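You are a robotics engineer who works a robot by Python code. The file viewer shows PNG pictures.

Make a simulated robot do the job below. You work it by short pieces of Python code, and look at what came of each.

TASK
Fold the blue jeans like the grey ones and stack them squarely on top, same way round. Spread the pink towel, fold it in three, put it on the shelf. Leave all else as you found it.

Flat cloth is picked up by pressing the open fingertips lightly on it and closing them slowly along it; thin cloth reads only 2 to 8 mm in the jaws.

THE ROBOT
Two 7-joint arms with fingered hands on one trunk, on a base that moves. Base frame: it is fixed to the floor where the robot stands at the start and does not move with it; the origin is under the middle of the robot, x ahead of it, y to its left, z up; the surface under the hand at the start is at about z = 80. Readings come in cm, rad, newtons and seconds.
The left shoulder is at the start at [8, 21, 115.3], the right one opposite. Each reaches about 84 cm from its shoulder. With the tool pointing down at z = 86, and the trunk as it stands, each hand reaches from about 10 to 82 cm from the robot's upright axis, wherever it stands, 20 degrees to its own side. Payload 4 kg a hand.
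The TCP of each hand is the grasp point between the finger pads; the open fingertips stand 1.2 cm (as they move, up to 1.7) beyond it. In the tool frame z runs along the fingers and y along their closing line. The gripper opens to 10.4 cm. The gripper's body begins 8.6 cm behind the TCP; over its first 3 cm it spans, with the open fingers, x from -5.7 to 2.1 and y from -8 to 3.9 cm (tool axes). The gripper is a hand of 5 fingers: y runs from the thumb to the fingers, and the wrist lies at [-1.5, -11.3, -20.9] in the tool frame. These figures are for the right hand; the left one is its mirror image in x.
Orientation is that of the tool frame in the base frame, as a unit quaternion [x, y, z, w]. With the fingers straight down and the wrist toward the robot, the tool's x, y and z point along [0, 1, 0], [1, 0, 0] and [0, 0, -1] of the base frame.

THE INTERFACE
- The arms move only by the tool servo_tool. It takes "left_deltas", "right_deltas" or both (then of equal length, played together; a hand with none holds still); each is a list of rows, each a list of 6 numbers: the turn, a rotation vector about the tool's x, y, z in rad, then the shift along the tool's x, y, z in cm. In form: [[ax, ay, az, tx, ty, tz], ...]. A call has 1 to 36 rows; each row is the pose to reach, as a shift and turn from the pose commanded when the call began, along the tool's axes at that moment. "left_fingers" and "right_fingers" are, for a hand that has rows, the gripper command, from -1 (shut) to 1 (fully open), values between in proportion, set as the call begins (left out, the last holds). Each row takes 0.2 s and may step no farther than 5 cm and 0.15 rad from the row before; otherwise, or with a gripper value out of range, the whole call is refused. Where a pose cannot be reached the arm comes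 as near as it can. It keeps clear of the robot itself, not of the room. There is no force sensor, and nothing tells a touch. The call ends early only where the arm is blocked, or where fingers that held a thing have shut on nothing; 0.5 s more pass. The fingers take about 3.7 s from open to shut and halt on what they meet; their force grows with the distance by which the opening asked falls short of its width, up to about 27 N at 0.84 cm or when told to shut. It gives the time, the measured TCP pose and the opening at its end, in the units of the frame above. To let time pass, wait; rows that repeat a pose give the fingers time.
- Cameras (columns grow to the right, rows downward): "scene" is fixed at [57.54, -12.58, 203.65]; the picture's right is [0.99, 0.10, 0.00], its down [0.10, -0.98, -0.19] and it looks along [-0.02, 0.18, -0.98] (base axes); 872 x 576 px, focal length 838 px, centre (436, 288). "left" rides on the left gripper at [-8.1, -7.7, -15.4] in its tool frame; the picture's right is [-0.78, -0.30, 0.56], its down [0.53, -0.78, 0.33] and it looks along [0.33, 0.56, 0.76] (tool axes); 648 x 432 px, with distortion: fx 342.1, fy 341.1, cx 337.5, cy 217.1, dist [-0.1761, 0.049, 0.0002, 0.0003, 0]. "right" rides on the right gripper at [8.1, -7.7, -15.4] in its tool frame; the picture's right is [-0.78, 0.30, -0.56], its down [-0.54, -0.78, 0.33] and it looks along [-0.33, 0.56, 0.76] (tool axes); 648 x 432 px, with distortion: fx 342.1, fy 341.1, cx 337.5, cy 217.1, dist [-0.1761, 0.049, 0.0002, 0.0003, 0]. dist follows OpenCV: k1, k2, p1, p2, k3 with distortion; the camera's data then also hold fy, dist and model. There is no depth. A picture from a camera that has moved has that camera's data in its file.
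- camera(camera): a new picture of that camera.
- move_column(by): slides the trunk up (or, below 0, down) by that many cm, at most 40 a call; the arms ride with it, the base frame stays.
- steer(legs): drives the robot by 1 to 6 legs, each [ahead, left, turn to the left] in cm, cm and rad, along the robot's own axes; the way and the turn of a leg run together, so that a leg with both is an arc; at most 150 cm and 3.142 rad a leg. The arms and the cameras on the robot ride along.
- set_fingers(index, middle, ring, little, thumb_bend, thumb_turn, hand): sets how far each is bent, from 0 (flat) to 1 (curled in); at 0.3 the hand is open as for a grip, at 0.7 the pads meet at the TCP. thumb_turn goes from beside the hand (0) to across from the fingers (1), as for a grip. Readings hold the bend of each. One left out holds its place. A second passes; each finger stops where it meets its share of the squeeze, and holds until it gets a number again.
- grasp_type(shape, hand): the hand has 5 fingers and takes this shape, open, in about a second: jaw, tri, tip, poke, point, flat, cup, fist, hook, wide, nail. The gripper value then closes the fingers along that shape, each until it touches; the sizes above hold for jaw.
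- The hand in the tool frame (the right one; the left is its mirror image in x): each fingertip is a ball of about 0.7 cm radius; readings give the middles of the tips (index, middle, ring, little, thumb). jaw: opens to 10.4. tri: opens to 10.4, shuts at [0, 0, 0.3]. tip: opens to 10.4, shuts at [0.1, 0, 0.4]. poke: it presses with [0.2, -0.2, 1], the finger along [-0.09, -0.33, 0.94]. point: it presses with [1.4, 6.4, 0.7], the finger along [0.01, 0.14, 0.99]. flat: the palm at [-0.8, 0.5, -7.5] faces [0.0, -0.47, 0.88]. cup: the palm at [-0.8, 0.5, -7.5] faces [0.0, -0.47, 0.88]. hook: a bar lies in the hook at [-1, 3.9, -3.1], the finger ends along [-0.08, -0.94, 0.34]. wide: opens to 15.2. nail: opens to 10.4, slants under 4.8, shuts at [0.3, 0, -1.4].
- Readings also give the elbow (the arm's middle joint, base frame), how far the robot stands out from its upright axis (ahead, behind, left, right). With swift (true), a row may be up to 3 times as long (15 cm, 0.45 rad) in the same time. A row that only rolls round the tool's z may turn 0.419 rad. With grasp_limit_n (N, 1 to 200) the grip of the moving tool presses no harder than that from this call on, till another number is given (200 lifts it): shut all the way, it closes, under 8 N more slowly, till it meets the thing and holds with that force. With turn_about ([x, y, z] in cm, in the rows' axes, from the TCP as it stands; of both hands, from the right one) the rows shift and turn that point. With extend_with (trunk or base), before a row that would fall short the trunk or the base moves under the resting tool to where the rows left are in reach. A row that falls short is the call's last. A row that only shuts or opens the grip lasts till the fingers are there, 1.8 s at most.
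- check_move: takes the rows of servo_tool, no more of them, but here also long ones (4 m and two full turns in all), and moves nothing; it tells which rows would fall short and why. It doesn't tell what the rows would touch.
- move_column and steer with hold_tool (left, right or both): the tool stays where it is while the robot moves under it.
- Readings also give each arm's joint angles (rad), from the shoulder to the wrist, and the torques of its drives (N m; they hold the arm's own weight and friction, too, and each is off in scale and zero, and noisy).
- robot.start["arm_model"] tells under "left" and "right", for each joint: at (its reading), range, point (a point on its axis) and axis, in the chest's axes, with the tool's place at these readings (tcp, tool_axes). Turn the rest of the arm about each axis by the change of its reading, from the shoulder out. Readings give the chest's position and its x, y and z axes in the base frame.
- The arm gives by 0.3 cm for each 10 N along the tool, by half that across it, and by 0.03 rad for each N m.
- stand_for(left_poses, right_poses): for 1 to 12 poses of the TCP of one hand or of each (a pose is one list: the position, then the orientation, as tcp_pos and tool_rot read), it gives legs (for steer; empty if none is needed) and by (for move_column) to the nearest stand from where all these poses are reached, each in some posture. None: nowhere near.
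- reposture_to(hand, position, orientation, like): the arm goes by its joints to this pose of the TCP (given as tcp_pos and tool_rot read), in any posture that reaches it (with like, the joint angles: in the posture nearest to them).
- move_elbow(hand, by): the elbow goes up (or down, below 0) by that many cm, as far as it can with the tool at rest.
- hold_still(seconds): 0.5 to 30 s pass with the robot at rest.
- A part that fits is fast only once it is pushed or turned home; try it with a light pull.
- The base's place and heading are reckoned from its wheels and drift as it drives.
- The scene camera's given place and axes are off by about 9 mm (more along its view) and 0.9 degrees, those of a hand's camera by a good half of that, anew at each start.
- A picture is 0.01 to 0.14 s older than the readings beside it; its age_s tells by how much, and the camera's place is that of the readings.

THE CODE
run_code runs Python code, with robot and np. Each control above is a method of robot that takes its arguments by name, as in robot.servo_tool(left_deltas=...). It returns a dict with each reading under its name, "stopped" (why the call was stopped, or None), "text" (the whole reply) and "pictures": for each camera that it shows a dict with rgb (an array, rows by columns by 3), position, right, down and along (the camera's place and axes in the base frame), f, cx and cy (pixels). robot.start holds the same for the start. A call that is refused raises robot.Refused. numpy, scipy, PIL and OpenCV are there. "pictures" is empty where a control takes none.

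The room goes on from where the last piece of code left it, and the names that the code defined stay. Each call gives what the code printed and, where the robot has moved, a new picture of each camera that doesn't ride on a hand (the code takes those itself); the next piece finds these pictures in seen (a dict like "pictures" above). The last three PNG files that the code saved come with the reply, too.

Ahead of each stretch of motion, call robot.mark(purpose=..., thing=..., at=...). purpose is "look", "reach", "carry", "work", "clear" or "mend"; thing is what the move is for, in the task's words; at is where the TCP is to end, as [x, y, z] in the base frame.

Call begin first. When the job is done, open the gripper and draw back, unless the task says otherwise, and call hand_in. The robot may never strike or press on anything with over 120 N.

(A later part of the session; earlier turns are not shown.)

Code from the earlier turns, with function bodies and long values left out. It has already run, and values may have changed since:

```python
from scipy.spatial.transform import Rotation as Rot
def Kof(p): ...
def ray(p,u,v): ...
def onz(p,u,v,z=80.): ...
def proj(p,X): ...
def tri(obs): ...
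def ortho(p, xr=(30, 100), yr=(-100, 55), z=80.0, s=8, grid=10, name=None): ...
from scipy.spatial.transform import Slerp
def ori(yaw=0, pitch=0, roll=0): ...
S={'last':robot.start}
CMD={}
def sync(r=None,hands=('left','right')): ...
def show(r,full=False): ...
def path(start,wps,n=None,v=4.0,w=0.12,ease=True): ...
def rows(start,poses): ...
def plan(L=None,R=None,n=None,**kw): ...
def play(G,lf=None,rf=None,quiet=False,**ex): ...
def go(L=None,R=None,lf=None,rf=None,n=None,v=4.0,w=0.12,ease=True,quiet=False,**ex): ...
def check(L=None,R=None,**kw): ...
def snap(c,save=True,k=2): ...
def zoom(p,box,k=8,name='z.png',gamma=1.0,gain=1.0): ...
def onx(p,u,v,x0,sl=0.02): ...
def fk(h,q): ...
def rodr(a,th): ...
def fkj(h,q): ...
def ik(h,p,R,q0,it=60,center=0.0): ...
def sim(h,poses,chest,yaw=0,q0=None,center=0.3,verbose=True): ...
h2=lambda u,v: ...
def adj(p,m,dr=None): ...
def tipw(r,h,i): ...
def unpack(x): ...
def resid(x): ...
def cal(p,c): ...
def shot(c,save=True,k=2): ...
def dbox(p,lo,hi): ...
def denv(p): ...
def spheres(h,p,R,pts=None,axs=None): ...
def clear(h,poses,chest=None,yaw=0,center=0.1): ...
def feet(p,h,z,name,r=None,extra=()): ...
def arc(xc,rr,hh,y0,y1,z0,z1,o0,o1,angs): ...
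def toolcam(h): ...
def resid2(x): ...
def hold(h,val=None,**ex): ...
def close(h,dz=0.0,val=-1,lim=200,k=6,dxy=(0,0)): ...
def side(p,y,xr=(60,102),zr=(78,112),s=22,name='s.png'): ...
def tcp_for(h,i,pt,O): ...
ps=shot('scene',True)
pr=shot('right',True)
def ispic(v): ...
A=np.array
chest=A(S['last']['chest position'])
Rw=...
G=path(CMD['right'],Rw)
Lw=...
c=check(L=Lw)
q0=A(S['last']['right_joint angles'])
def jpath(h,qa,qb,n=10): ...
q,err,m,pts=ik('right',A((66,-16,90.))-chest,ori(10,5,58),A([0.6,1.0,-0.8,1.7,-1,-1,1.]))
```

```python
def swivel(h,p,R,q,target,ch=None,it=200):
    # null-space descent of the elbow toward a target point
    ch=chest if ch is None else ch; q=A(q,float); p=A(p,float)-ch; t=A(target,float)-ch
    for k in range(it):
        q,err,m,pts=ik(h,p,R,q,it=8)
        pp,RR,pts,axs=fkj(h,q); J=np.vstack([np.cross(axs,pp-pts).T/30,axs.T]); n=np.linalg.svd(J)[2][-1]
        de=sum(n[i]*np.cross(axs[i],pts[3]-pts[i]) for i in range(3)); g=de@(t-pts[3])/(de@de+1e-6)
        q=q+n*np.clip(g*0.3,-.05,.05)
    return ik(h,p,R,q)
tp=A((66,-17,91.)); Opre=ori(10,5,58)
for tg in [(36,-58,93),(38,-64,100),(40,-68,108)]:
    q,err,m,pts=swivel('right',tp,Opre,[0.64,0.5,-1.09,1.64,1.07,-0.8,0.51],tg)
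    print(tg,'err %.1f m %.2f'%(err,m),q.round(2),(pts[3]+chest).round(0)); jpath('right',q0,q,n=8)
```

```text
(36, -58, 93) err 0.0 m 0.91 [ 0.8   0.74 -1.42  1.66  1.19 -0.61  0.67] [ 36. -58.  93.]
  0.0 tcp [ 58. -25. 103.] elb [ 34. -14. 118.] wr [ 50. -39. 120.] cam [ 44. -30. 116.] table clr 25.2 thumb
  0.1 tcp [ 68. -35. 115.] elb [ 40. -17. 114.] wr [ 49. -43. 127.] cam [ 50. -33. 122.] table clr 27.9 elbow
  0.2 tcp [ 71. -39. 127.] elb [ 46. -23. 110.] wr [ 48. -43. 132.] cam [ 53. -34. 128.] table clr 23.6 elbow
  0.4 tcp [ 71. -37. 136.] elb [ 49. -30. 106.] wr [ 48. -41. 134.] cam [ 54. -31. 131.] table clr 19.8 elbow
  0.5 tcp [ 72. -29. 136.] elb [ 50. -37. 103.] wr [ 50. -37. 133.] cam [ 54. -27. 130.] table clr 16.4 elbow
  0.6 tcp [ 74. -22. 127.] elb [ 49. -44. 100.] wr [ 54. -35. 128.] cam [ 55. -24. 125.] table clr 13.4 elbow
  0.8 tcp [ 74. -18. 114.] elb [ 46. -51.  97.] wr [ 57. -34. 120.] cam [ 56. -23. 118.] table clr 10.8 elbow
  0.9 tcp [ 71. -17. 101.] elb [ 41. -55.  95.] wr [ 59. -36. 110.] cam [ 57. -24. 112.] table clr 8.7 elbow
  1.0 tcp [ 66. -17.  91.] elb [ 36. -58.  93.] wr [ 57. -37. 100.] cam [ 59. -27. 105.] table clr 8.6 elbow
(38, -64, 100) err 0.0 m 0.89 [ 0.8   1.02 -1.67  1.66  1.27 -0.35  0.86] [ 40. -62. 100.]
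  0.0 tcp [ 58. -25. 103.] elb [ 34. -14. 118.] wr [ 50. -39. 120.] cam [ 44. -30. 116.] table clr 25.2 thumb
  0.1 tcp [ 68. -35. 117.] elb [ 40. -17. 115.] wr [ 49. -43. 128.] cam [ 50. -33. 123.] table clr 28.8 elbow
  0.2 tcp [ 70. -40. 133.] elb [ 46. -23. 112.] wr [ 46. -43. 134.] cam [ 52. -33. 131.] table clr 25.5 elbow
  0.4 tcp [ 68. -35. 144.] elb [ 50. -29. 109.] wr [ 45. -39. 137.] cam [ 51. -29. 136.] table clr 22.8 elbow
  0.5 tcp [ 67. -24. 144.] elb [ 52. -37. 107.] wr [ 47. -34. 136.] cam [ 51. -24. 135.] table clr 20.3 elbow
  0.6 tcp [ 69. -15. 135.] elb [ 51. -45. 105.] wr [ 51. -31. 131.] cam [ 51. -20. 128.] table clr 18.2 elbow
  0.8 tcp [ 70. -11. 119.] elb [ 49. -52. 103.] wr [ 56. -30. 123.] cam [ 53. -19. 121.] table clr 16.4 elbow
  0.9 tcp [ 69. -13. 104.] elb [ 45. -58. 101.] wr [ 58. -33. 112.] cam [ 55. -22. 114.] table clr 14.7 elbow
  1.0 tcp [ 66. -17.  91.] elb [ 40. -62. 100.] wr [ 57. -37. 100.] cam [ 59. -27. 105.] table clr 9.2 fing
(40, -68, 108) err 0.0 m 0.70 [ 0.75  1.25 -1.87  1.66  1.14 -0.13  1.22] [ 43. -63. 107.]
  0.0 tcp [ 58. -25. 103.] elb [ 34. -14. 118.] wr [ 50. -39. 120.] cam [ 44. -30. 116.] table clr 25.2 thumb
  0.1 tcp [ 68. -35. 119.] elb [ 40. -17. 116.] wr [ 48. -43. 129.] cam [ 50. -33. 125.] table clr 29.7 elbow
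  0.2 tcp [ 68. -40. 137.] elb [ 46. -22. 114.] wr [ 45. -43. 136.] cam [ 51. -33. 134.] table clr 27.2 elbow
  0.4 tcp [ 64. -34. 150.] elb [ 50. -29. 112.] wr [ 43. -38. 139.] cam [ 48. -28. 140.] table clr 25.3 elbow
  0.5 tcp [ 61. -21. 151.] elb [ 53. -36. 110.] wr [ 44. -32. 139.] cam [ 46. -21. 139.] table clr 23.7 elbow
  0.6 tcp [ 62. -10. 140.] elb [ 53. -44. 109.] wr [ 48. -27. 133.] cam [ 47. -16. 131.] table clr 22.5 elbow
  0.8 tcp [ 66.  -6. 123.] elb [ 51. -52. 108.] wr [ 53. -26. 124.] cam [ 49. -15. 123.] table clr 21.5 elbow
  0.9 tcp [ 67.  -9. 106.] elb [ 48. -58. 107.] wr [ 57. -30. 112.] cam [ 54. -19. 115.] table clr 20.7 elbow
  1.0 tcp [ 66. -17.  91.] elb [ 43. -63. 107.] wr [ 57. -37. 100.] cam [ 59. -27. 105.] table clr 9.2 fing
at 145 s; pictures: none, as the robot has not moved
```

```python
def dev(h,qa,qb):
    P_=np.array([fkj(h,qa+(qb-qa)*s)[0] for s in np.linspace(0,1,21)])+chest
    a,b=P_[0],P_[-1]; t=np.clip((P_-a)@(b-a)/((b-a)@(b-a)),0,1)
    E=np.array([fkj(h,qa+(qb-qa)*s)[2][3] for s in np.linspace(0,1,21)])+chest
    return np.linalg.norm(P_-a-np.outer(t,b-a),axis=1).max(), min(denv(e)['table'] for e in E)-6.5
for tp,O in [((66,-17,91.),(10,5,58)),((66,-22,93.),(10,15,70)),((66,-20,92.),(20,25,60)),((68,-20,92.),(0,30,60))]:
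  for tg in [(31,-40,80),(32,-48,85),(34,-54,88)]:
    q,err,m,pts=swivel('right',A(tp),ori(*O),[0.64,0.5,-1.09,1.64,1.07,-0.8,0.51],tg,it=80)
    print(tp,O,'m %.2f'%m,q.round(2),(pts[3]+chest).round(0),np.round(dev('right',q0,q),1))
```

```text
(66, -17, 91.0) (10, 5, 58) m 0.85 [-0.22  0.31  0.1   1.66  0.87 -1.16  0.25] [ 31. -40.  86.] [18.2  5.3]
(66, -17, 91.0) (10, 5, 58) m 0.91 [ 0.44  0.39 -0.74  1.66  1.   -0.97  0.41] [ 32. -47.  87.] [27.2  4.6]
(66, -17, 91.0) (10, 5, 58) m 0.91 [ 0.7   0.55 -1.16  1.66  1.11 -0.79  0.54] [ 34. -53.  90.] [32.9  6. ]
(66, -22, 93.0) (10, 15, 70) m 0.80 [-0.2   0.26  0.31  1.59  1.26 -1.2  -0.09] [ 29. -40.  86.] [16.9  5.5]
(66, -22, 93.0) (10, 15, 70) m 0.98 [ 0.66  0.31 -0.75  1.59  1.48 -0.97 -0.04] [ 29. -48.  86.] [28.1  4.7]
(66, -22, 93.0) (10, 15, 70) m 0.90 [ 0.96  0.51 -1.26  1.59  1.7  -0.74 -0.05] [ 30. -55.  89.] [34.   6.5]
(66, -20, 92.0) (20, 25, 60) m 0.78 [-0.16  0.31  0.22  1.51  1.29 -1.23 -0.36] [ 31. -40.  86.] [18.   5.2]
(66, -20, 92.0) (20, 25, 60) m 1.00 [ 0.53  0.36 -0.67  1.51  1.52 -1.01 -0.32] [ 31. -48.  87.] [27.2  4.6]
(66, -20, 92.0) (20, 25, 60) m 1.04 [ 0.82  0.53 -1.16  1.51  1.75 -0.8  -0.33] [ 32. -54.  89.] [33.   6.2]
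(68, -20, 92.0) (0, 30, 60) m 0.88 [-0.4   0.12  0.33  1.68  1.2  -0.75 -0.32] [ 25. -41.  85.] [18.2  6.7]
(68, -20, 92.0) (0, 30, 60) m 0.88 [ 0.94  0.28 -1.24  1.68  1.33 -0.48 -0.18] [ 26. -49.  86.] [34.1  5.2]
(68, -20, 92.0) (0, 30, 60) m 0.83 [ 1.04  0.52 -1.56  1.68  1.42 -0.24 -0.05] [ 29. -56.  89.] [39.   7.1]
at 145 s; pictures: none, as the robot has not moved
```

```python
tp1=A((65,-23,95.)); O1=ori(10,10,58); tp2=A((66.5,-15,89.)); O2=ori(10,5,58)
qa,err,m,pts=swivel('right',tp1,O1,[0.64,0.5,-1.09,1.64,1.07,-0.8,0.51],(31,-43,80),it=80); print(qa.round(2),(pts[3]+chest).round(0),dev('right',q0,qa))
jpath('right',q0,qa,n=6)
for tg in [(34,-54,88),(36,-58,93)]:
    qb,err,m,pts=swivel('right',tp2,O2,qa,tg,it=120); print(qb.round(2),(pts[3]+chest).round(0),dev('right',qa,qb)); jpath('right',qa,qb,n=5)
```

```text
[ 0.1   0.3  -0.07  1.78  1.01 -1.27  0.2 ] [ 30. -43.  86.] (np.float64(20.94317677895295), 4.533950907432967)
  0.0 tcp [ 58. -25. 103.] elb [ 34. -14. 118.] wr [ 50. -39. 120.] cam [ 44. -30. 116.] table clr 25.2 thumb
  0.2 tcp [ 67. -32. 108.] elb [ 39. -17. 111.] wr [ 50. -42. 123.] cam [ 50. -32. 118.] table clr 24.9 elbow
  0.3 tcp [ 71. -35. 113.] elb [ 43. -22. 104.] wr [ 52. -43. 124.] cam [ 54. -32. 119.] table clr 17.4 elbow
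  0.5 tcp [ 73. -34. 113.] elb [ 44. -29.  98.] wr [ 53. -43. 122.] cam [ 55. -32. 119.] table clr 11.1 elbow
  0.7 tcp [ 73. -31. 108.] elb [ 42. -35.  92.] wr [ 55. -43. 118.] cam [ 56. -31. 116.] table clr 6.1 elbow
  0.8 tcp [ 70. -27. 101.] elb [ 37. -40.  89.] wr [ 56. -43. 111.] cam [ 56. -32. 113.] table clr 4.7 elbow
  1.0 tcp [ 65. -23.  95.] elb [ 30. -43.  86.] wr [ 56. -43. 103.] cam [ 56. -33. 108.] table clr 7.6 fore
[ 0.65  0.56 -1.19  1.59  1.1  -0.71  0.54] [ 35. -53.  90.] (np.float64(3.923893385493961), 6.295267194449618)
  0.0 tcp [ 65. -23.  95.] elb [ 30. -43.  86.] wr [ 56. -43. 103.] cam [ 56. -33. 108.] table clr 7.6 fore
  0.2 tcp [ 66. -20.  96.] elb [ 32. -44.  87.] wr [ 57. -41. 103.] cam [ 57. -31. 109.] table clr 7.2 fore
  0.4 tcp [ 67. -18.  96.] elb [ 33. -46.  87.] wr [ 57. -39. 103.] cam [ 58. -29. 109.] table clr 6.7 elbow
  0.6 tcp [ 67. -16.  95.] elb [ 34. -48.  88.] wr [ 58. -37. 102.] cam [ 59. -27. 108.] table clr 6.3 elbow
  0.8 tcp [ 67. -15.  92.] elb [ 34. -50.  89.] wr [ 58. -36. 100.] cam [ 59. -26. 106.] table clr 6.4 elbow
  1.0 tcp [ 66. -15.  89.] elb [ 35. -53.  90.] wr [ 58. -35.  98.] cam [ 59. -25. 103.] table clr 6.8 elbow
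[ 0.73  0.74 -1.44  1.59  1.17 -0.53  0.68] [ 37. -57.  93.] (np.float64(7.146771838325101), 5.57678082574771)
  0.0 tcp [ 65. -23.  95.] elb [ 30. -43.  86.] wr [ 56. -43. 103.] cam [ 56. -33. 108.] table clr 7.6 fore
  0.2 tcp [ 66. -19.  98.] elb [ 33. -45.  87.] wr [ 57. -40. 104.] cam [ 58. -31. 110.] table clr 6.7 elbow
  0.4 tcp [ 67. -17.  98.] elb [ 35. -47.  88.] wr [ 58. -38. 105.] cam [ 58. -28. 111.] table clr 5.7 elbow
  0.6 tcp [ 67. -15.  97.] elb [ 36. -50.  89.] wr [ 58. -36. 104.] cam [ 59. -26. 110.] table clr 5.7 elbow
  0.8 tcp [ 67. -14.  94.] elb [ 37. -54.  91.] wr [ 58. -35. 101.] cam [ 59. -25. 107.] table clr 6.5 elbow
  1.0 tcp [ 66. -15.  89.] elb [ 37. -57.  93.] wr [ 58. -35.  98.] cam [ 59. -25. 103.] table clr 7.2 fing
at 145 s; pictures: none, as the robot has not moved
```

```python
PRc0=pr; PSc0=ps
qa,err,m,pts=swivel('right',tp1,O1,qa,(31,-41,80),it=80); print(qa.round(2),dev('right',q0,qa))
robot.mark(purpose='reach',thing='pink towel',at=[66.5,-15,89])
try:
    r=robot.reposture_to(hand='right',position=tp1.tolist(),orientation=O1.as_quat().tolist(),like=qa.tolist())
    S['last']=r; show(r); CMD['right']=(tp1,O1)
    PRc1=shot('right',False)
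    if not r['stopped'] and r['right_joint angles'][2]<0.6:
        qb,err,m,pts=swivel('right',tp2,O2,r['right_joint angles'],(35,-56,91),it=120)
        r=robot.reposture_to(hand='right',position=tp2.tolist(),orientation=O2.as_quat().tolist(),like=qb.tolist())
        S['last']=r; show(r); CMD['right']=(tp2,O2)
except robot.Refused as e: print('refused',e)
pr=shot('right',True)
```

```text
[-0.07  0.3   0.14  1.78  0.98 -1.31  0.17] (np.float64(18.485216991023325), 4.9015700046420765)
t 150.9 stopped None base [15.42, -21.16, -0.005] chest [15.69, -21.0, 115.38] out [57.0, 27.0, 58.0, 51.0]
  left [64.81, 1.98, 129.07] w 0.0 elbow [25.5, 29.9, 114.3] q [1.464, 1.58, -0.862, 2.077, 1.255, -0.635, 0.572]
  right [65.05, -23.02, 94.99] w 5.11 elbow [34.4, -64.7, 98.9] q [1.03, 0.988, -1.6, 1.787, 1.503, -0.473, 0.534]
t 152.3 stopped None base [15.42, -21.16, -0.005] chest [15.69, -20.97, 115.36] out [58.0, 27.0, 58.0, 43.0]
  left [64.78, 2.0, 129.07] w 0.0 elbow [25.5, 29.9, 114.3] q [1.464, 1.58, -0.86, 2.077, 1.257, -0.635, 0.572]
  right [66.52, -14.94, 89.02] w 5.11 elbow [37.0, -56.7, 92.9] q [0.712, 0.737, -1.422, 1.593, 1.164, -0.545, 0.675]
at 153 s; pictures: scene, right.png
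```

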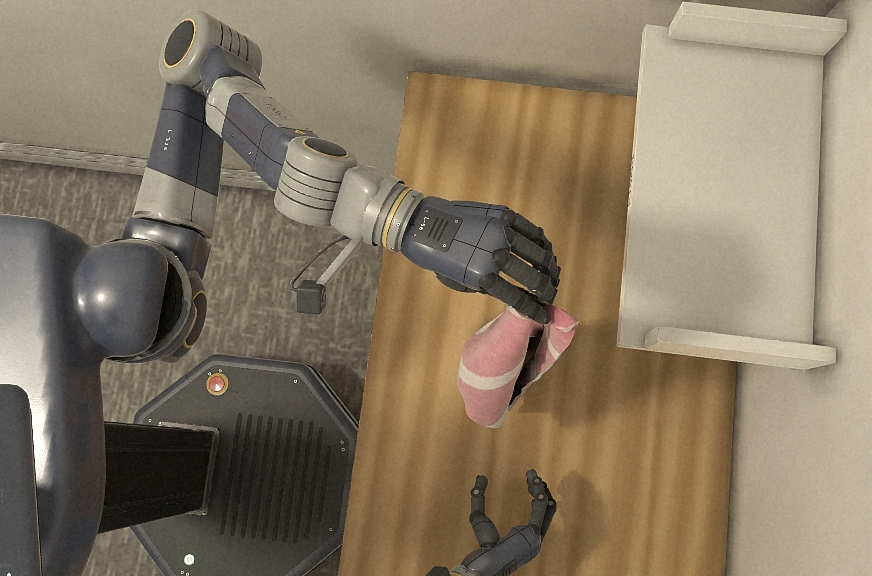

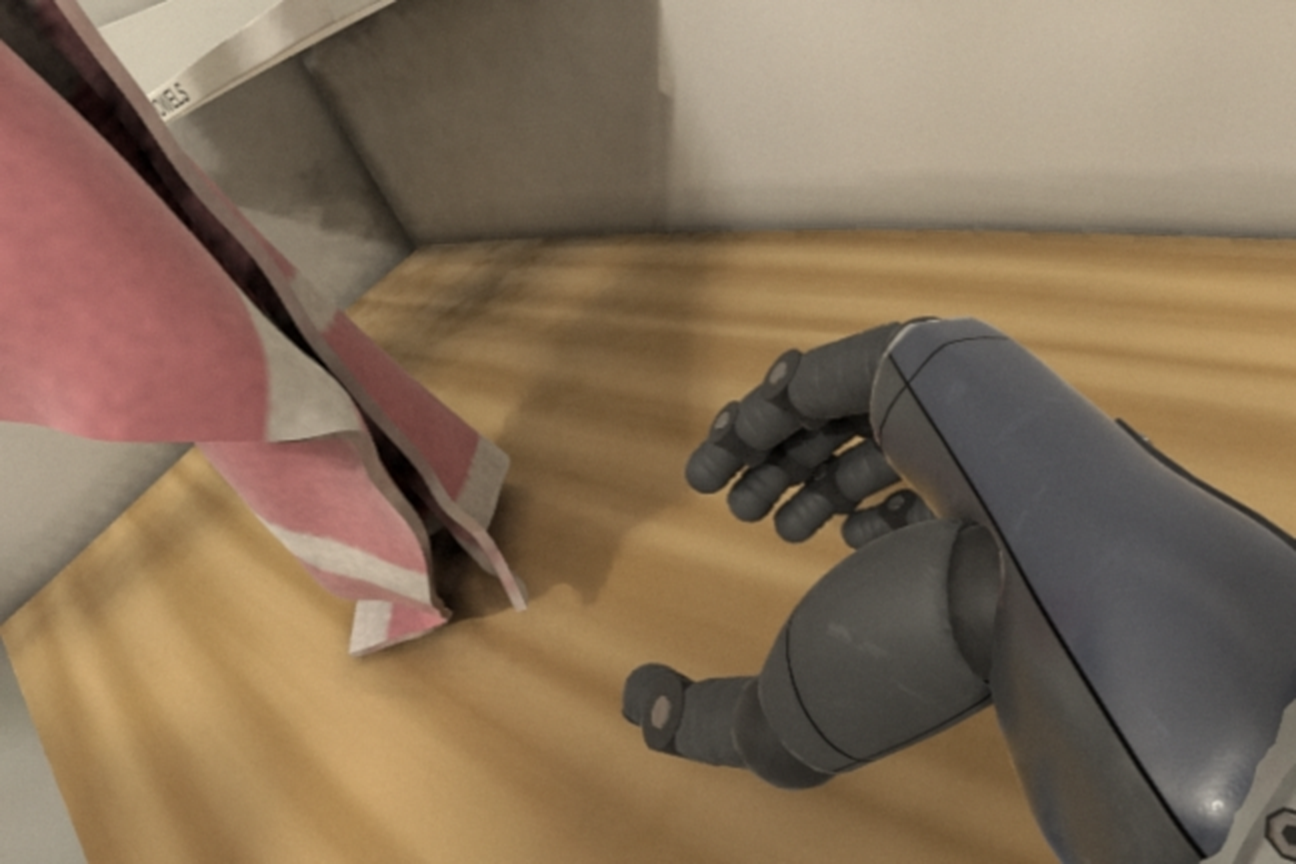

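```python
pr=shot('right',False); ps=shot('scene',False); PRc2=pr
zoom(pr,(150,190,300,345),k=7,name='z1.png',gamma=0.8)
zoom(PRc1,(130,130,330,330),k=5,name='z2.png',gamma=0.8)
zoom(ps,(440,290,600,440),k=7,name='z3.png',gamma=0.8)
print(tri([(PRc0,244,198),(pr,260,304.5)]), tri([(PRc0,187,142),(pr,175.5,327.5)]))
print(onz(pr,260,304.5,80.2),onz(pr,175.5,327.5,80.3),onz(pr,254,230,80.2),onz(pr,244,262,80.2))
```

```text
(array([65.04, -6.18, 84.78]), [0.0, 0.0]) (array([60.53,  5.56, 80.69]), [0.01, 0.01])
[66.437561   -1.72288558 80.2       ] [60.54892284  6.0644643  80.3       ] [74.41381385  6.26925796 80.2       ] [70.07044661  4.00615845 80.2       ]
at 154 s; pictures: z1.png, z2.png, z3.png
```

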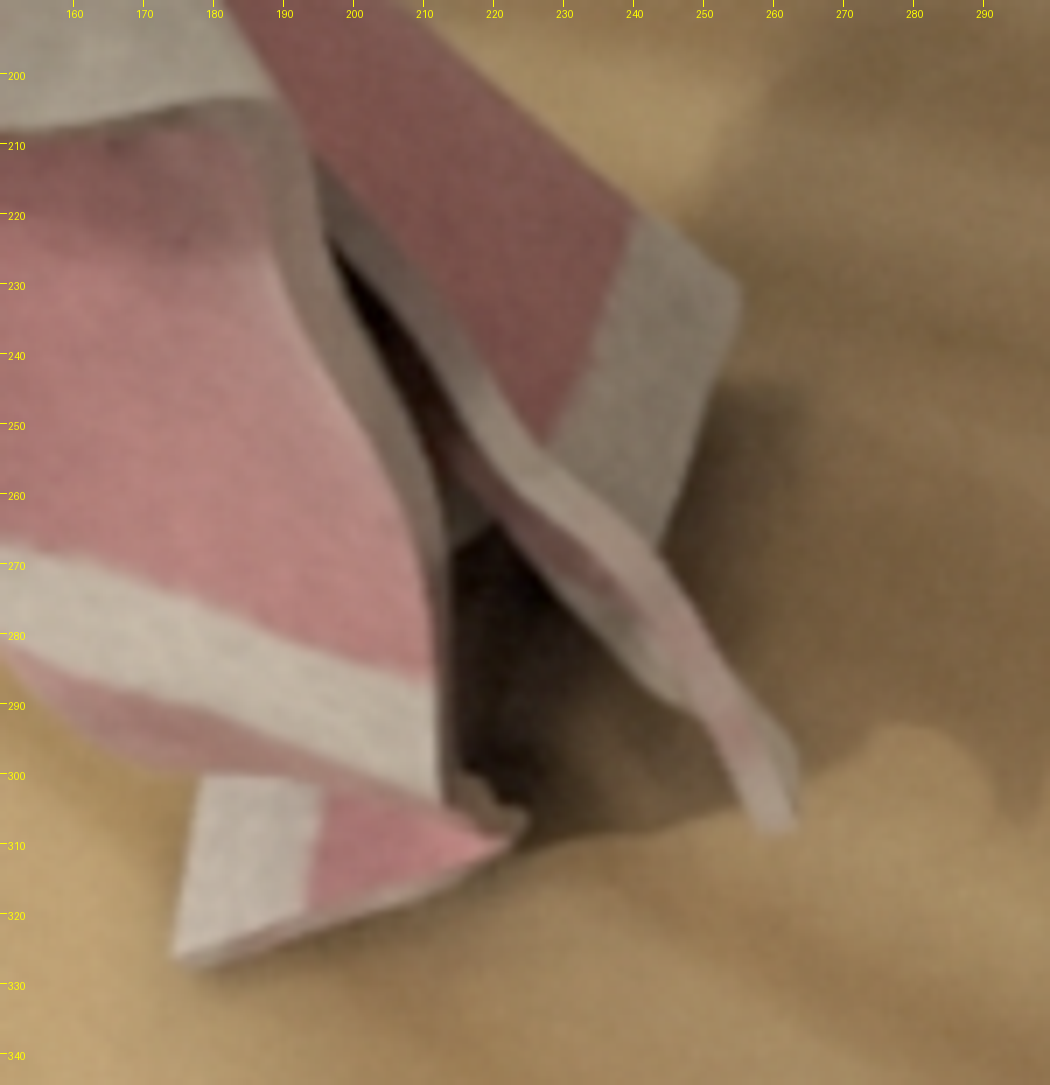

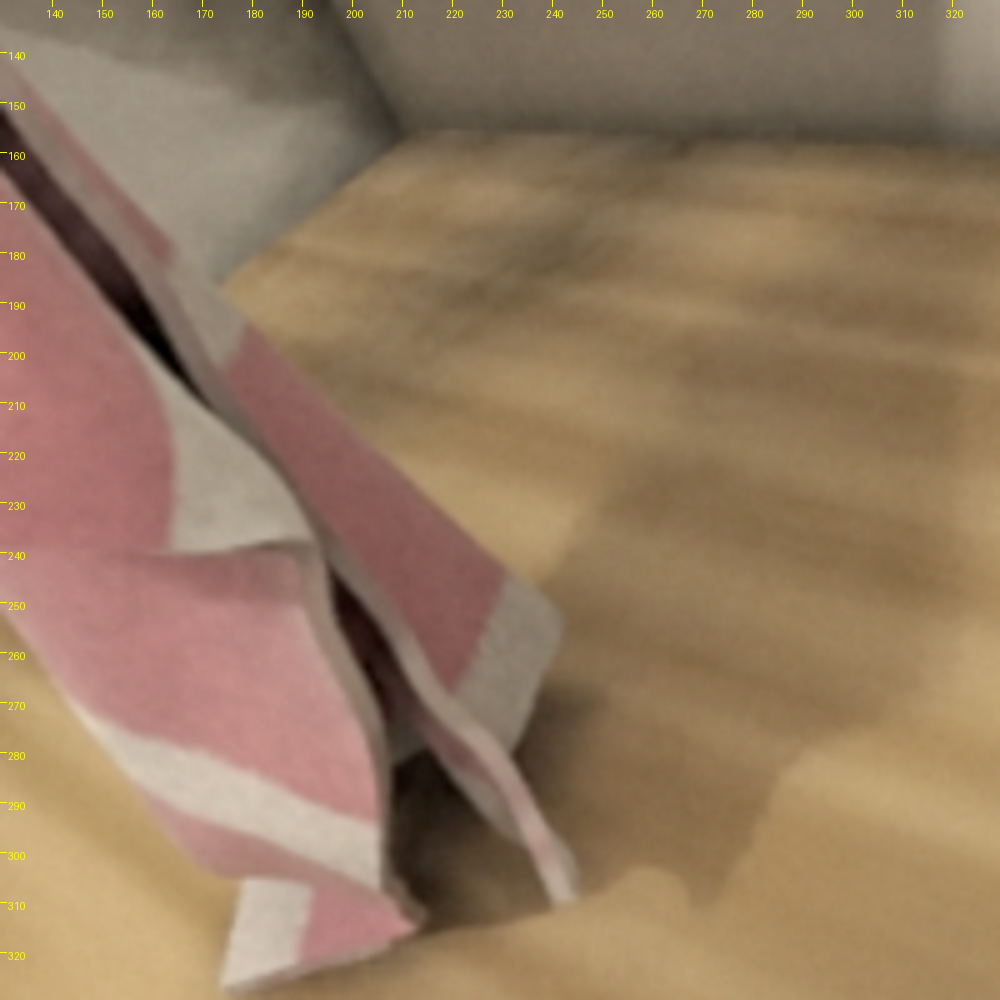

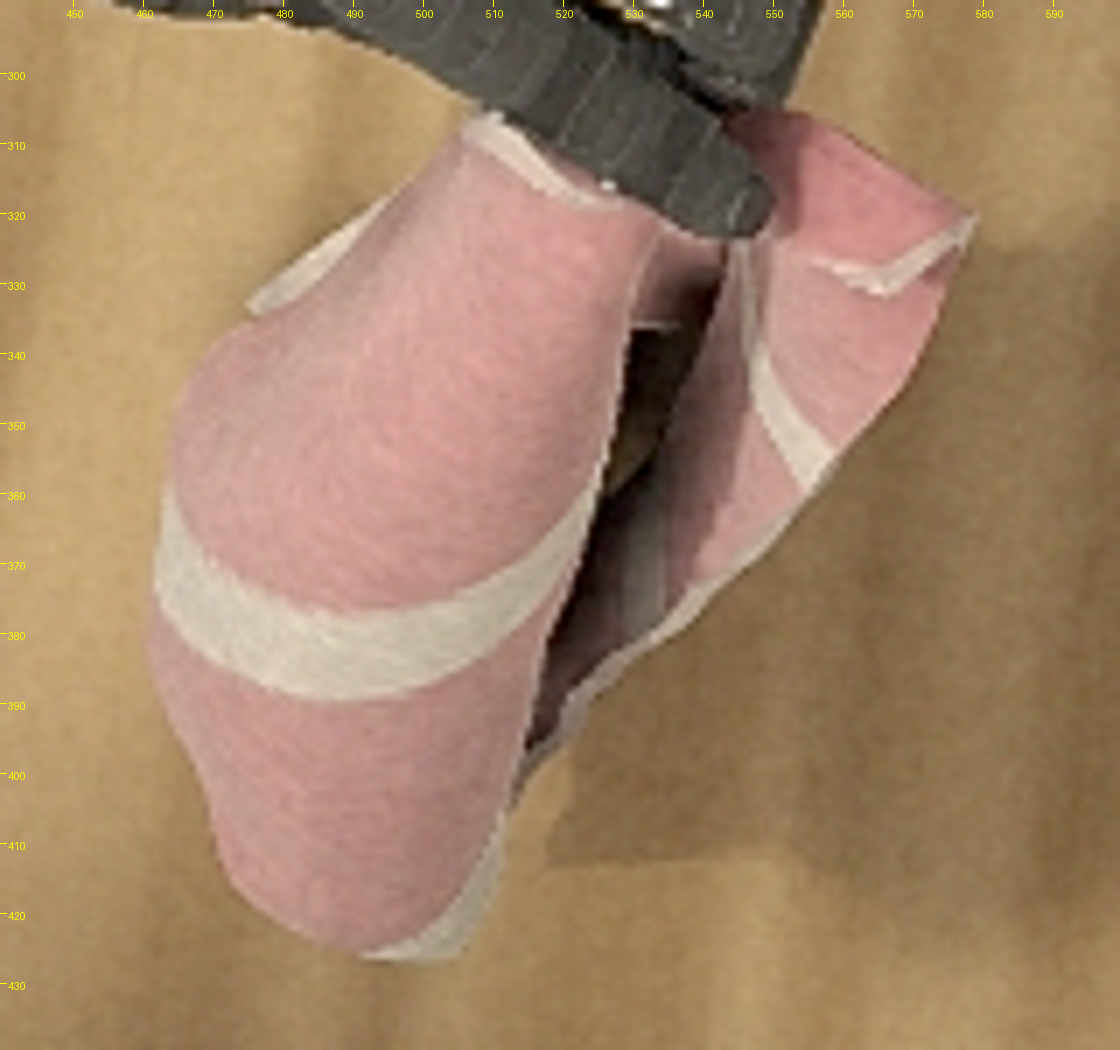

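```python
print('C4',tri([(PRc0,244,198),(PRc1,243,310),(PRc2,260,307)]))
for a,b in [((243,167),(213,287)),((229,170),(214,304)),((220,171),(223,308)),((301,154),(190,205))]: print(tri([(PRc0,*a),(PRc2,*b)]))
def curve(pa,ca,pb,cb):
    ca=A(ca,float); t=np.linspace(0,len(ca)-1,200); ca=np.c_[np.interp(t,range(len(ca)),ca[:,0]),np.interp(t,range(len(ca)),ca[:,1])]
    for b in cb:
        best=min((tri([(pa,*a),(pb,*b)])+(a,) for a in ca),key=lambda r:r[1][0]); print(b,best[0],best[1],best[2].round(0))
print('mid'); curve(PRc0,[(297,157),(270,162),(243,167),(229,170)],PRc2,[(194,230),(203,248),(211,268)])
print('long'); curve(PRc0,[(244,198),(256,186),(264,177),(271,164),(290,135)],PRc2,[(252,288),(242,268),(224,254),(215,238),(200,218)])
print('short'); curve(PRc0,[(244,198),(245,186),(243,170),(243,150)],PRc2,[(247,292),(240,286),(230,275),(221,265)])
```

```text
C4 (array([65.12, -6.09, 84.5 ]), [0.12, 0.18, 0.18])
(array([64.09, -3.57, 87.38]), [0.1, 0.1])
(array([63.41, -2.54, 85.36]), [0.03, 0.03])
(array([64.18,  0.12, 81.94]), [0.04, 0.04])
(array([65.19, -8.31, 95.83]), [0.3, 0.3])
mid
(194, 230) [64.62 -7.44 93.88] [0.01, 0.01] [282. 160.]
(203, 248) [64.75 -6.03 91.75] [0.01, 0.01] [270. 162.]
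(211, 268) [64.73 -4.3  89.03] [0.0, 0.0] [255. 165.]
long
(252, 288) [65.54 -5.84 86.14] [0.0, 0.0] [252. 190.]
(242, 268) [66.12 -5.35 87.67] [0.0, 0.0] [261. 180.]
(224, 254) [65.69 -5.59 89.88] [0.0, 0.0] [268. 170.]
(215, 238) [66.26 -4.63 90.65] [0.01, 0.01] [273. 161.]
(200, 218) [66.53 -4.07 92.24] [0.0, 0.0] [281. 149.]
short
(247, 292) [65.51 -4.36 84.93] [0.0, 0.0] [245. 186.]
(240, 286) [65.85 -2.93 84.63] [0.0, 0.0] [244. 179.]
(230, 275) [ 6.672e+01 -3.000e-02  8.384e+01] [0.01, 0.01] [243. 166.]
(221, 265) [67.5   2.58 83.39] [0.0, 0.0] [243. 155.]
at 154 s; pictures: none, as the robot has not moved
```

```python
Og=ori(0,0,72); Rw=[(A([66.3,-9.5,87.2]),ori(2,1,70)),(A([66.3,-5.1,86.6]),Og)]
c=check(R=Rw); clear('right',path(CMD['right'],Rw))
if 'every row' in c['text']:
    robot.mark(purpose='reach',thing='pink towel',at=[66.3,-5.1,86.6])
    r=go(R=Rw,rf=-0.2,v=2.2,w=0.07); show(r,True)
    pr=shot('right',True); ps=shot('scene',False); PRc3=pr
    zoom(pr,(230,170,440,400),k=5,name='z1.png',gamma=0.7)
    print([tipw(r,'right',i).round(1) for i in (0,1,4)])
```

```text
4 rows: every row is in reach
right fingertips at the last pose, as now bent (base frame): [[69.6, -4.5, 87.0], [69.6, -5.1, 85.4], [69.6, -5.8, 84.0], [69.9, -7.6, 82.9], [62.9, -4.8, 86.5]]
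right ik err 0.0 marg 0.99 {'table': (2.9, 'fing', 3)}
t 155.7 stopped None base [15.41, -21.16, -0.005] chest [15.69, -20.91, 115.37] out [57.0, 27.0, 58.0, 33.0]
  left [64.81, 2.06, 129.05] w 0.0 elbow [25.5, 29.9, 114.4] q [1.463, 1.58, -0.862, 2.075, 1.255, -0.635, 0.572]
  right [66.27, -5.06, 86.65] w 4.12 elbow [34.5, -47.5, 88.0] q [0.295, 0.45, -1.115, 1.431, 0.712, -0.325, 1.054]
  err right [-0.03  0.04  0.05] 0.004
t 155.7 stopped None base [15.41, -21.16, -0.005] chest [15.69, -20.91, 115.37] out [57.0, 27.0, 58.0, 33.0]
  left [64.81, 2.06, 129.05] w 0.0 elbow [25.5, 29.9, 114.4] q [1.463, 1.58, -0.862, 2.075, 1.255, -0.635, 0.572]
    tips [[-0.68, 0.44, 0.47], [1.07, -0.1, 0.44], [2.71, 0.07, -0.02], [4.19, 0.06, -1.28], [0.34, -0.77, 0.3]] bend [0.69, 0.72, 0.72, 0.72, 0.7, 1.0] tau [1.11, 8.63, 4.35, -2.02, -0.44, 0.98, 0.06]
  right [66.27, -5.06, 86.65] w 4.12 elbow [34.5, -47.5, 88.0] q [0.295, 0.45, -1.115, 1.431, 0.712, -0.325, 1.054]
    tips [[0.65, 2.81, 0.35], [-1.14, 2.82, 0.45], [-2.68, 2.95, 0.08], [-4.32, 3.03, -1.19], [-0.03, -2.74, 0.35]] bend [0.53, 0.54, 0.54, 0.54, 0.54, 1.0] tau [0.88, 7.94, 2.92, 7.38, 0.02, 1.15, 0.03]
[array([69.1, -4.5, 87.2]), array([69.1, -5. , 85.4]), array([63.5, -4.7, 86.5])]
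at 156 s; pictures: scene, right.png, z1.png
```

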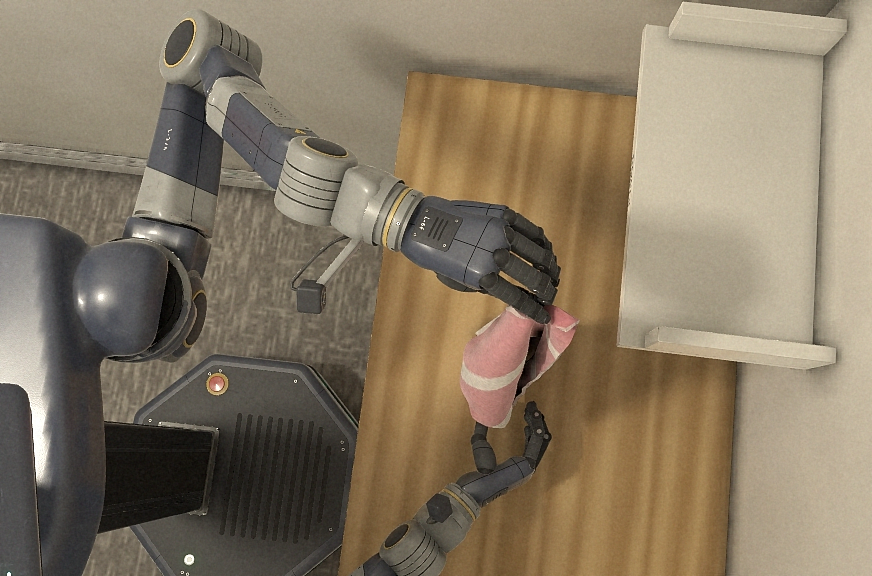

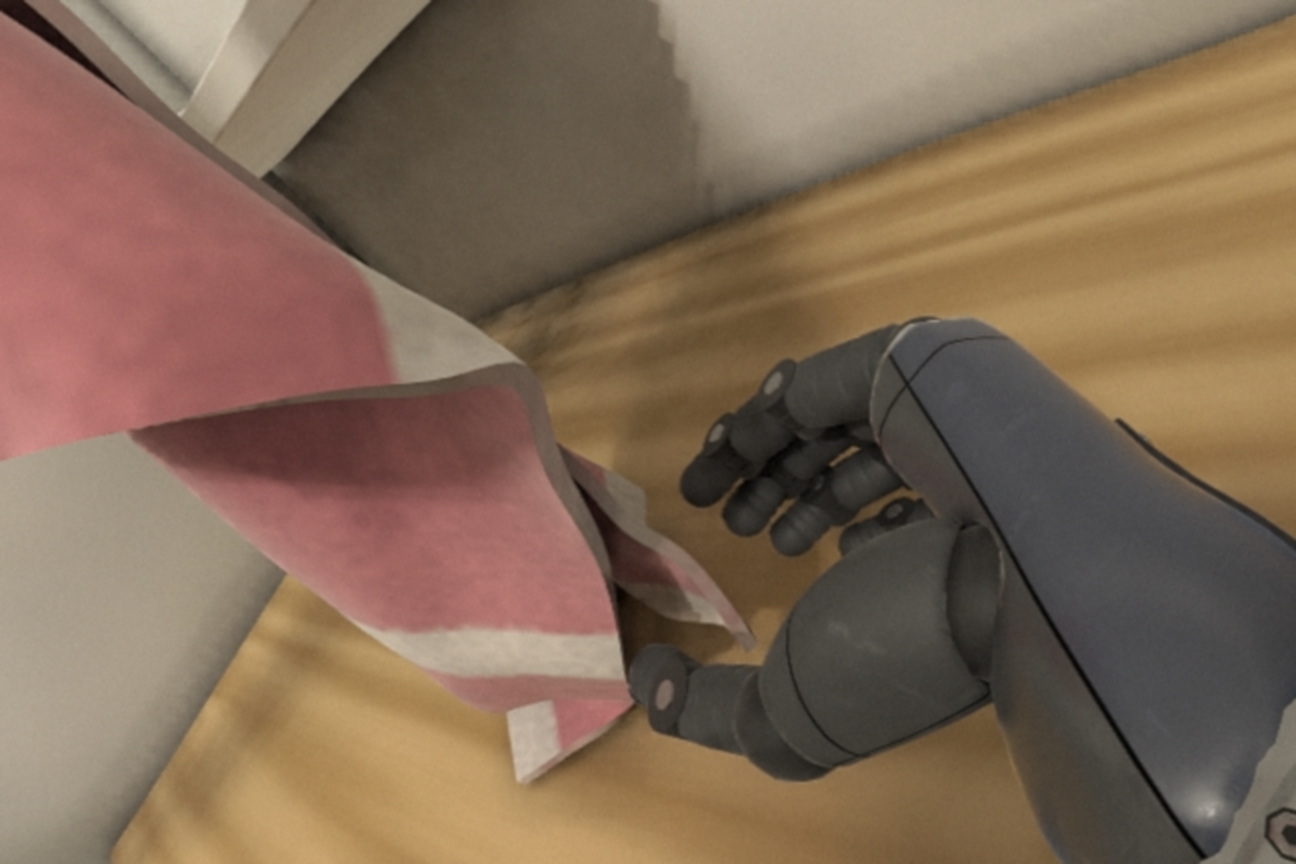

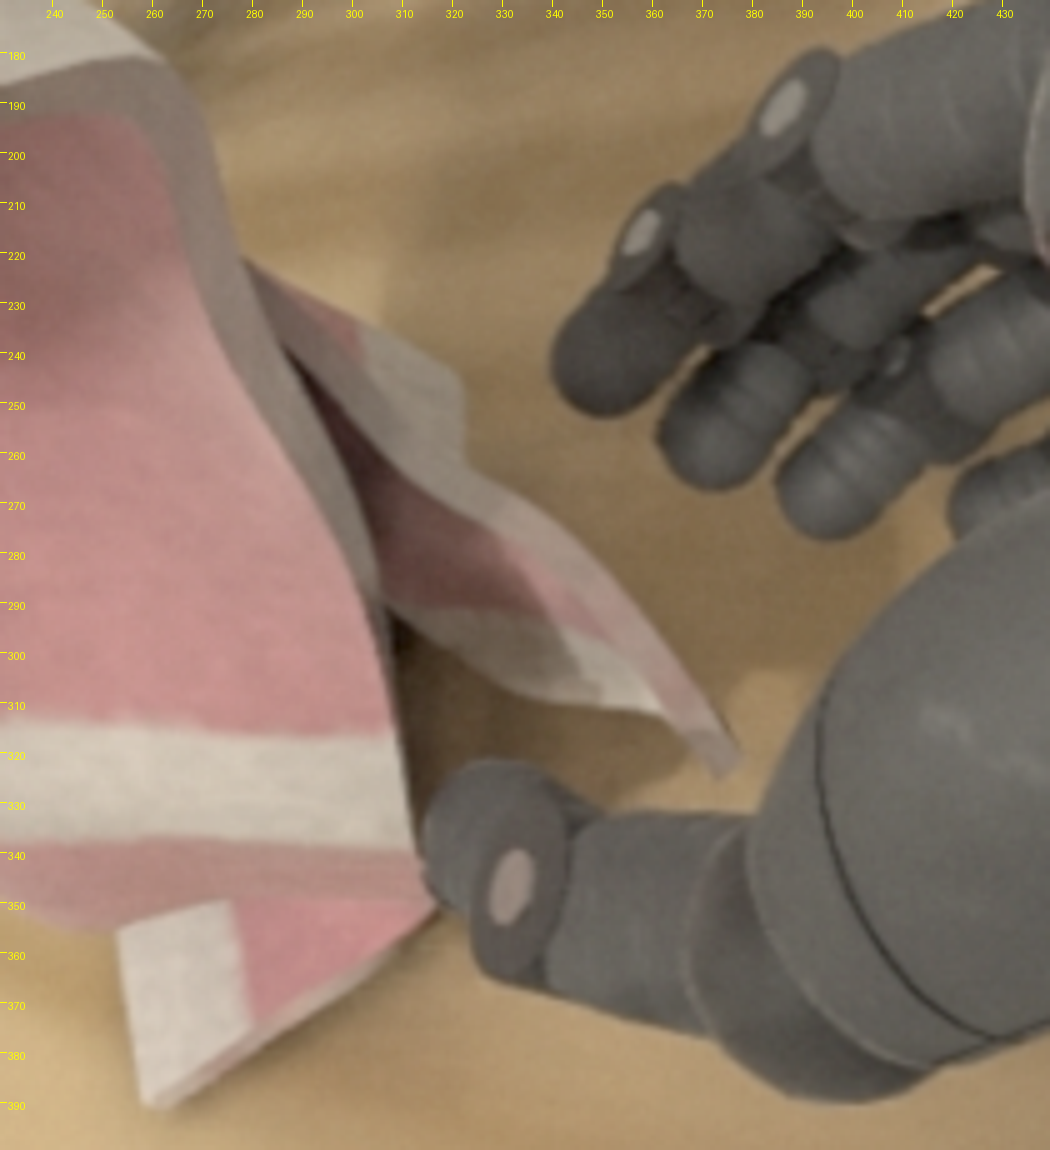

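```python
c4,res=tri([(PRc0,244,198),(PRc1,243,310),(PRc2,260,307),(PRc3,374,323)]); print(c4,res)
if np.linalg.norm(c4-[65.1,-6.1,84.6])<0.8:
    p0=CMD['right'][0]
    G={'right':[(p0+A(d),Og) for d in [(0.1,0.1,0),(0.3,0.3,0),(0.4,0.8,0.05),(0.4,1.3,0.1),(0.4,1.5,0.1),(0.4,1.5,0.1)]]}
    play(G,rf=-1,quiet=True); r=close('right')
    pr=shot('right',False); zoom(pr,(230,170,440,400),k=5,name='z1.png',gamma=0.7)
```

```text
[65.22 -5.84 84.31] [0.11, 0.19, 0.21, 0.18]
right t 158.2 w 0.0 err [0.05 0.03 0.03] [[0.26, 0.45, 0.41], [-1.07, 0.31, 0.36], [-2.71, 0.01, 0.03], [-4.22, 0.18, -1.21], [-0.15, -0.84, 0.38]]
at 159 s; pictures: scene, z1.png
```

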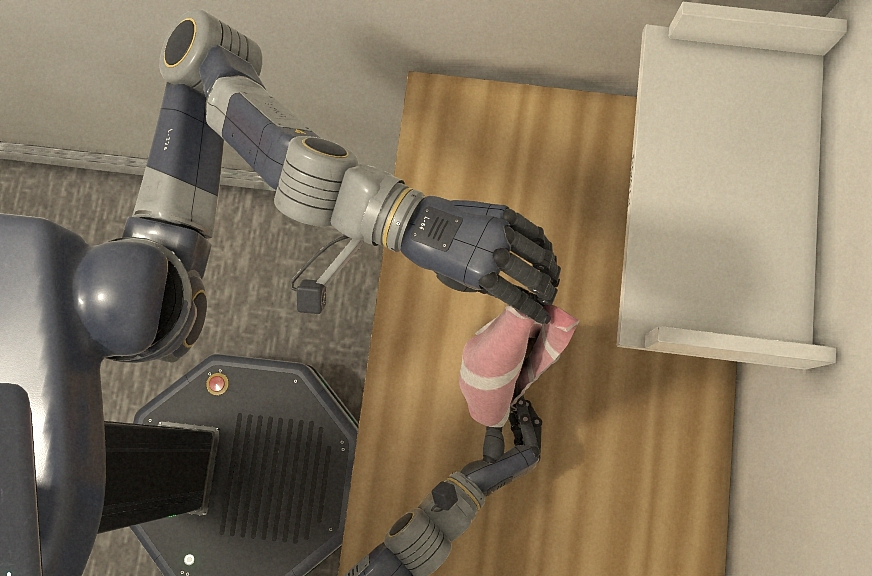

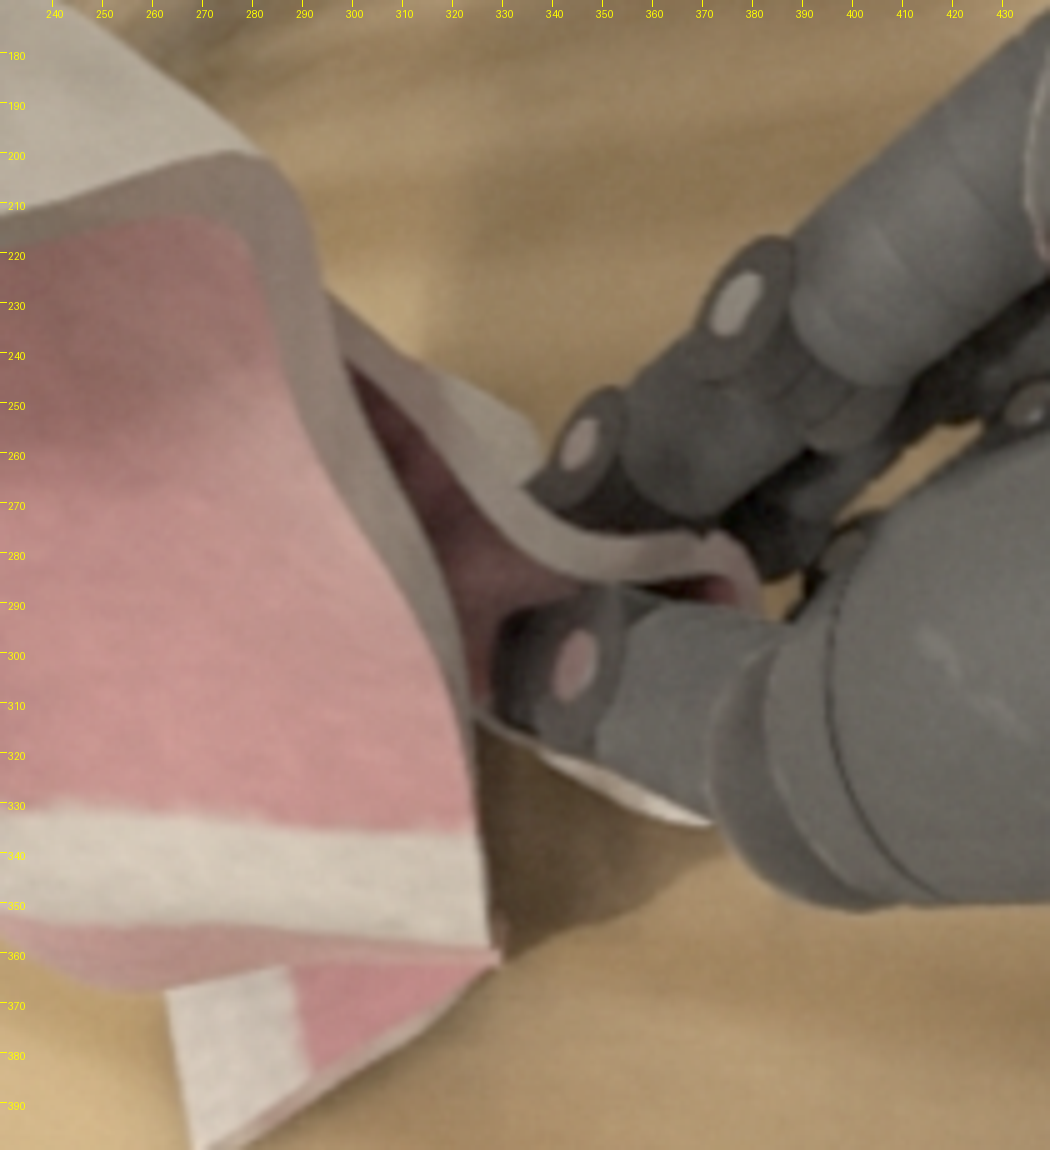

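```python
from scipy.interpolate import PchipInterpolator as PI
def open_path(N=30,y0=-41,z0=112.5,xm=70.2,D=41.6,OL=ori(-15,30,0),OR=ori(-10,0,10)):
    pL,RL=CMD['left']; pR,RR=CMD['right']; d=pL-pR; D0=np.linalg.norm(d); el0=np.degrees(np.arcsin(d[2]/D0)); az0=np.degrees(np.arctan2(d[1],d[0])); m0=(pL+pR)/2
    s=np.arange(1,N+1)/N; s=0.5*s+0.5*(3*s*s-2*s**3); T=[0,.3,.6,1]
    el=np.radians(PI(T,[el0,45,12,0])(s)); az=np.radians(PI(T,[az0,85,52,0])(s)); Ds=PI(T,[D0,41,41,D])(s)
    m=PI(T,[m0,[66,-13,112],[68,-26,114.5],[xm,y0,z0]])(s)
    u=np.c_[np.cos(el)*np.cos(az),np.cos(el)*np.sin(az),np.sin(el)]
    sl=Slerp([0,1],Rot.concatenate([RL,OL]))(s); sr=Slerp([0,.6,1],Rot.concatenate([RR,ori(0,10,28),OR]))(s)
    return {'left':[(m[i]+u[i]*Ds[i]/2,sl[i]) for i in range(N)],'right':[(m[i]-u[i]*Ds[i]/2,sr[i]) for i in range(N)]}
def chk(G):
    N=len(next(iter(G.values()))); idx=np.unique(np.linspace(0,N-1,min(N,36)).round().astype(int))
    r=robot.check_move(**{h+'_deltas':rows(CMD[h],[G[h][i] for i in idx]) for h in G}); print(N,'rows:',r['text'].split('\n')[0][:400] if 'every row' in r['text'] else r['text'][:900]); return 'every row' in r['text']
def steps(G):
    for h in G:
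        q=[CMD[h]]+G[h]; print(h,'max step %.2f cm %.3f rad'%(max(np.linalg.norm(q[i+1][0]-q[i][0]) for i in range(len(q)-1)),max((q[i+1][1]*q[i][1].inv()).magnitude() for i in range(len(q)-1))))
G1=open_path(N=26); steps(G1); chk(G1)
for h in G1: clear(h,G1[h])
for i in range(0,26,3): print(G1['left'][i][0].round(0),G1['right'][i][0].round(0))
for oR in [(-10,0,10),(-25,0,5),(-40,0,0),(-25,10,5)]:
    Gl=path(G1['left'][-1],[(A([91,-25,96.]),ori(-3,22,0)),(A([91,-9,84.]),ori(10,12,0))],n=10)
    Gr=path(G1['right'][-1],[(A([49.4,-25,96.]),ori(*oR)),(A([49.4,-9,84.]),ori(*oR))],n=10)
    print(oR); chk({'left':G1['left']+Gl,'right':G1['right']+Gr})
```

```text
left max step 3.71 cm 0.024 rad
right max step 4.02 cm 0.063 rad
26 rows: every row is in reach
left ik err 1.9 marg 0.00 {'wallB': (3.7, 'fing', 25)}
right ik err 0.0 marg 0.32 {'table': (3.8, 'fing', 0)}
[ 65.   2. 129.] [67. -5. 87.]
[ 65.   3. 129.] [ 67. -13.  90.]
[ 66.   2. 128.] [ 66. -22.  94.]
[ 69.   0. 125.] [ 63. -31. 100.]
[ 76.  -4. 121.] [ 59. -39. 107.]
[ 82. -13. 118.] [ 54. -42. 111.]
[ 87. -23. 116.] [ 51. -43. 113.]
[ 90. -32. 114.] [ 50. -43. 113.]
[ 91. -39. 113.] [ 49. -41. 113.]
(-10, 0, 10)
36 rows: every row is in reach
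(-25, 0, 5)
36 rows: every row is in reach
(-40, 0, 0)
36 rows: every row is in reach
(-25, 10, 5)
36 rows: every row is in reach
at 160 s; pictures: scene
```

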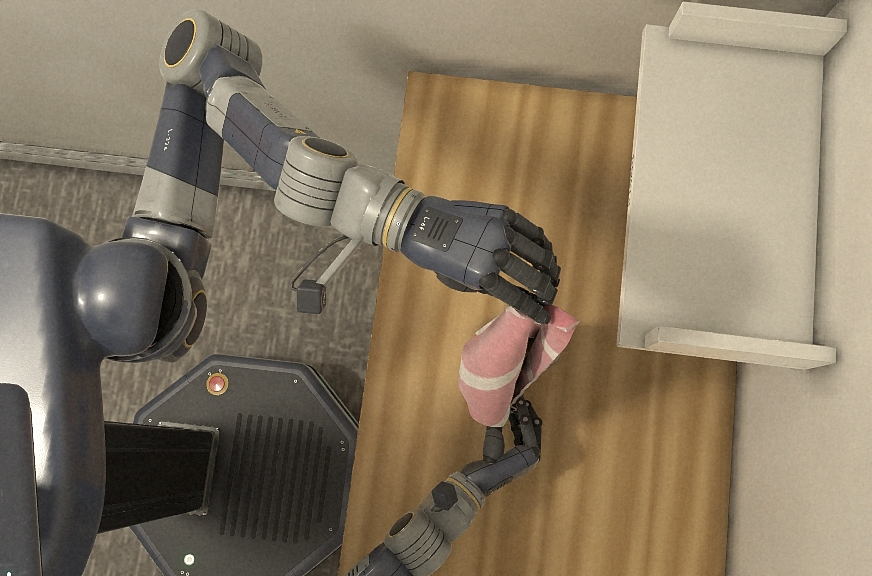

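```python
G1=open_path(N=26,OL=ori(-28,38,0),OR=ori(-20,0,8)); steps(G1)
for h in G1: clear(h,G1[h])
if chk(G1):
    robot.mark(purpose='work',thing='pink towel',at=G1['right'][-1][0].round(1).tolist())
    r=play(G1); show(r,True)
    pl=shot('left',True); pr=shot('right',True)
```

```text
left max step 3.71 cm 0.018 rad
right max step 4.02 cm 0.063 rad
left ik err 0.0 marg 0.43 {'wallB': (3.8, 'fing', 25)}
right ik err 0.0 marg 0.21 {'table': (3.8, 'fing', 0)}
26 rows: right hand would fall short: row 26 (row 26: the arm would meet the robot's body; short by 0.5 cm and 0.035 rad; another posture of the arm reaches the last pose; with extend_with the robot looks for a place from which the rows are in reach)
left fingertips at the last pose, as now bent (base frame): [[91.0, -41.9, 112.4], [91.4, -40.2, 112.2], [92.1, -38.6, 112.6], [92.2, -37.0, 113.6], [90.6, -40.6, 111.9]]
right fingertips at the last pose, as now bent (base frame): [[50.0, -40.4, 112.1], [49.2, -42.0, 111.9], [48.5, -43.5, 112.1], [48.1, -45.1, 113.1], [48.8, -40.7, 112.2]]
at 160 s; pictures: scene
```

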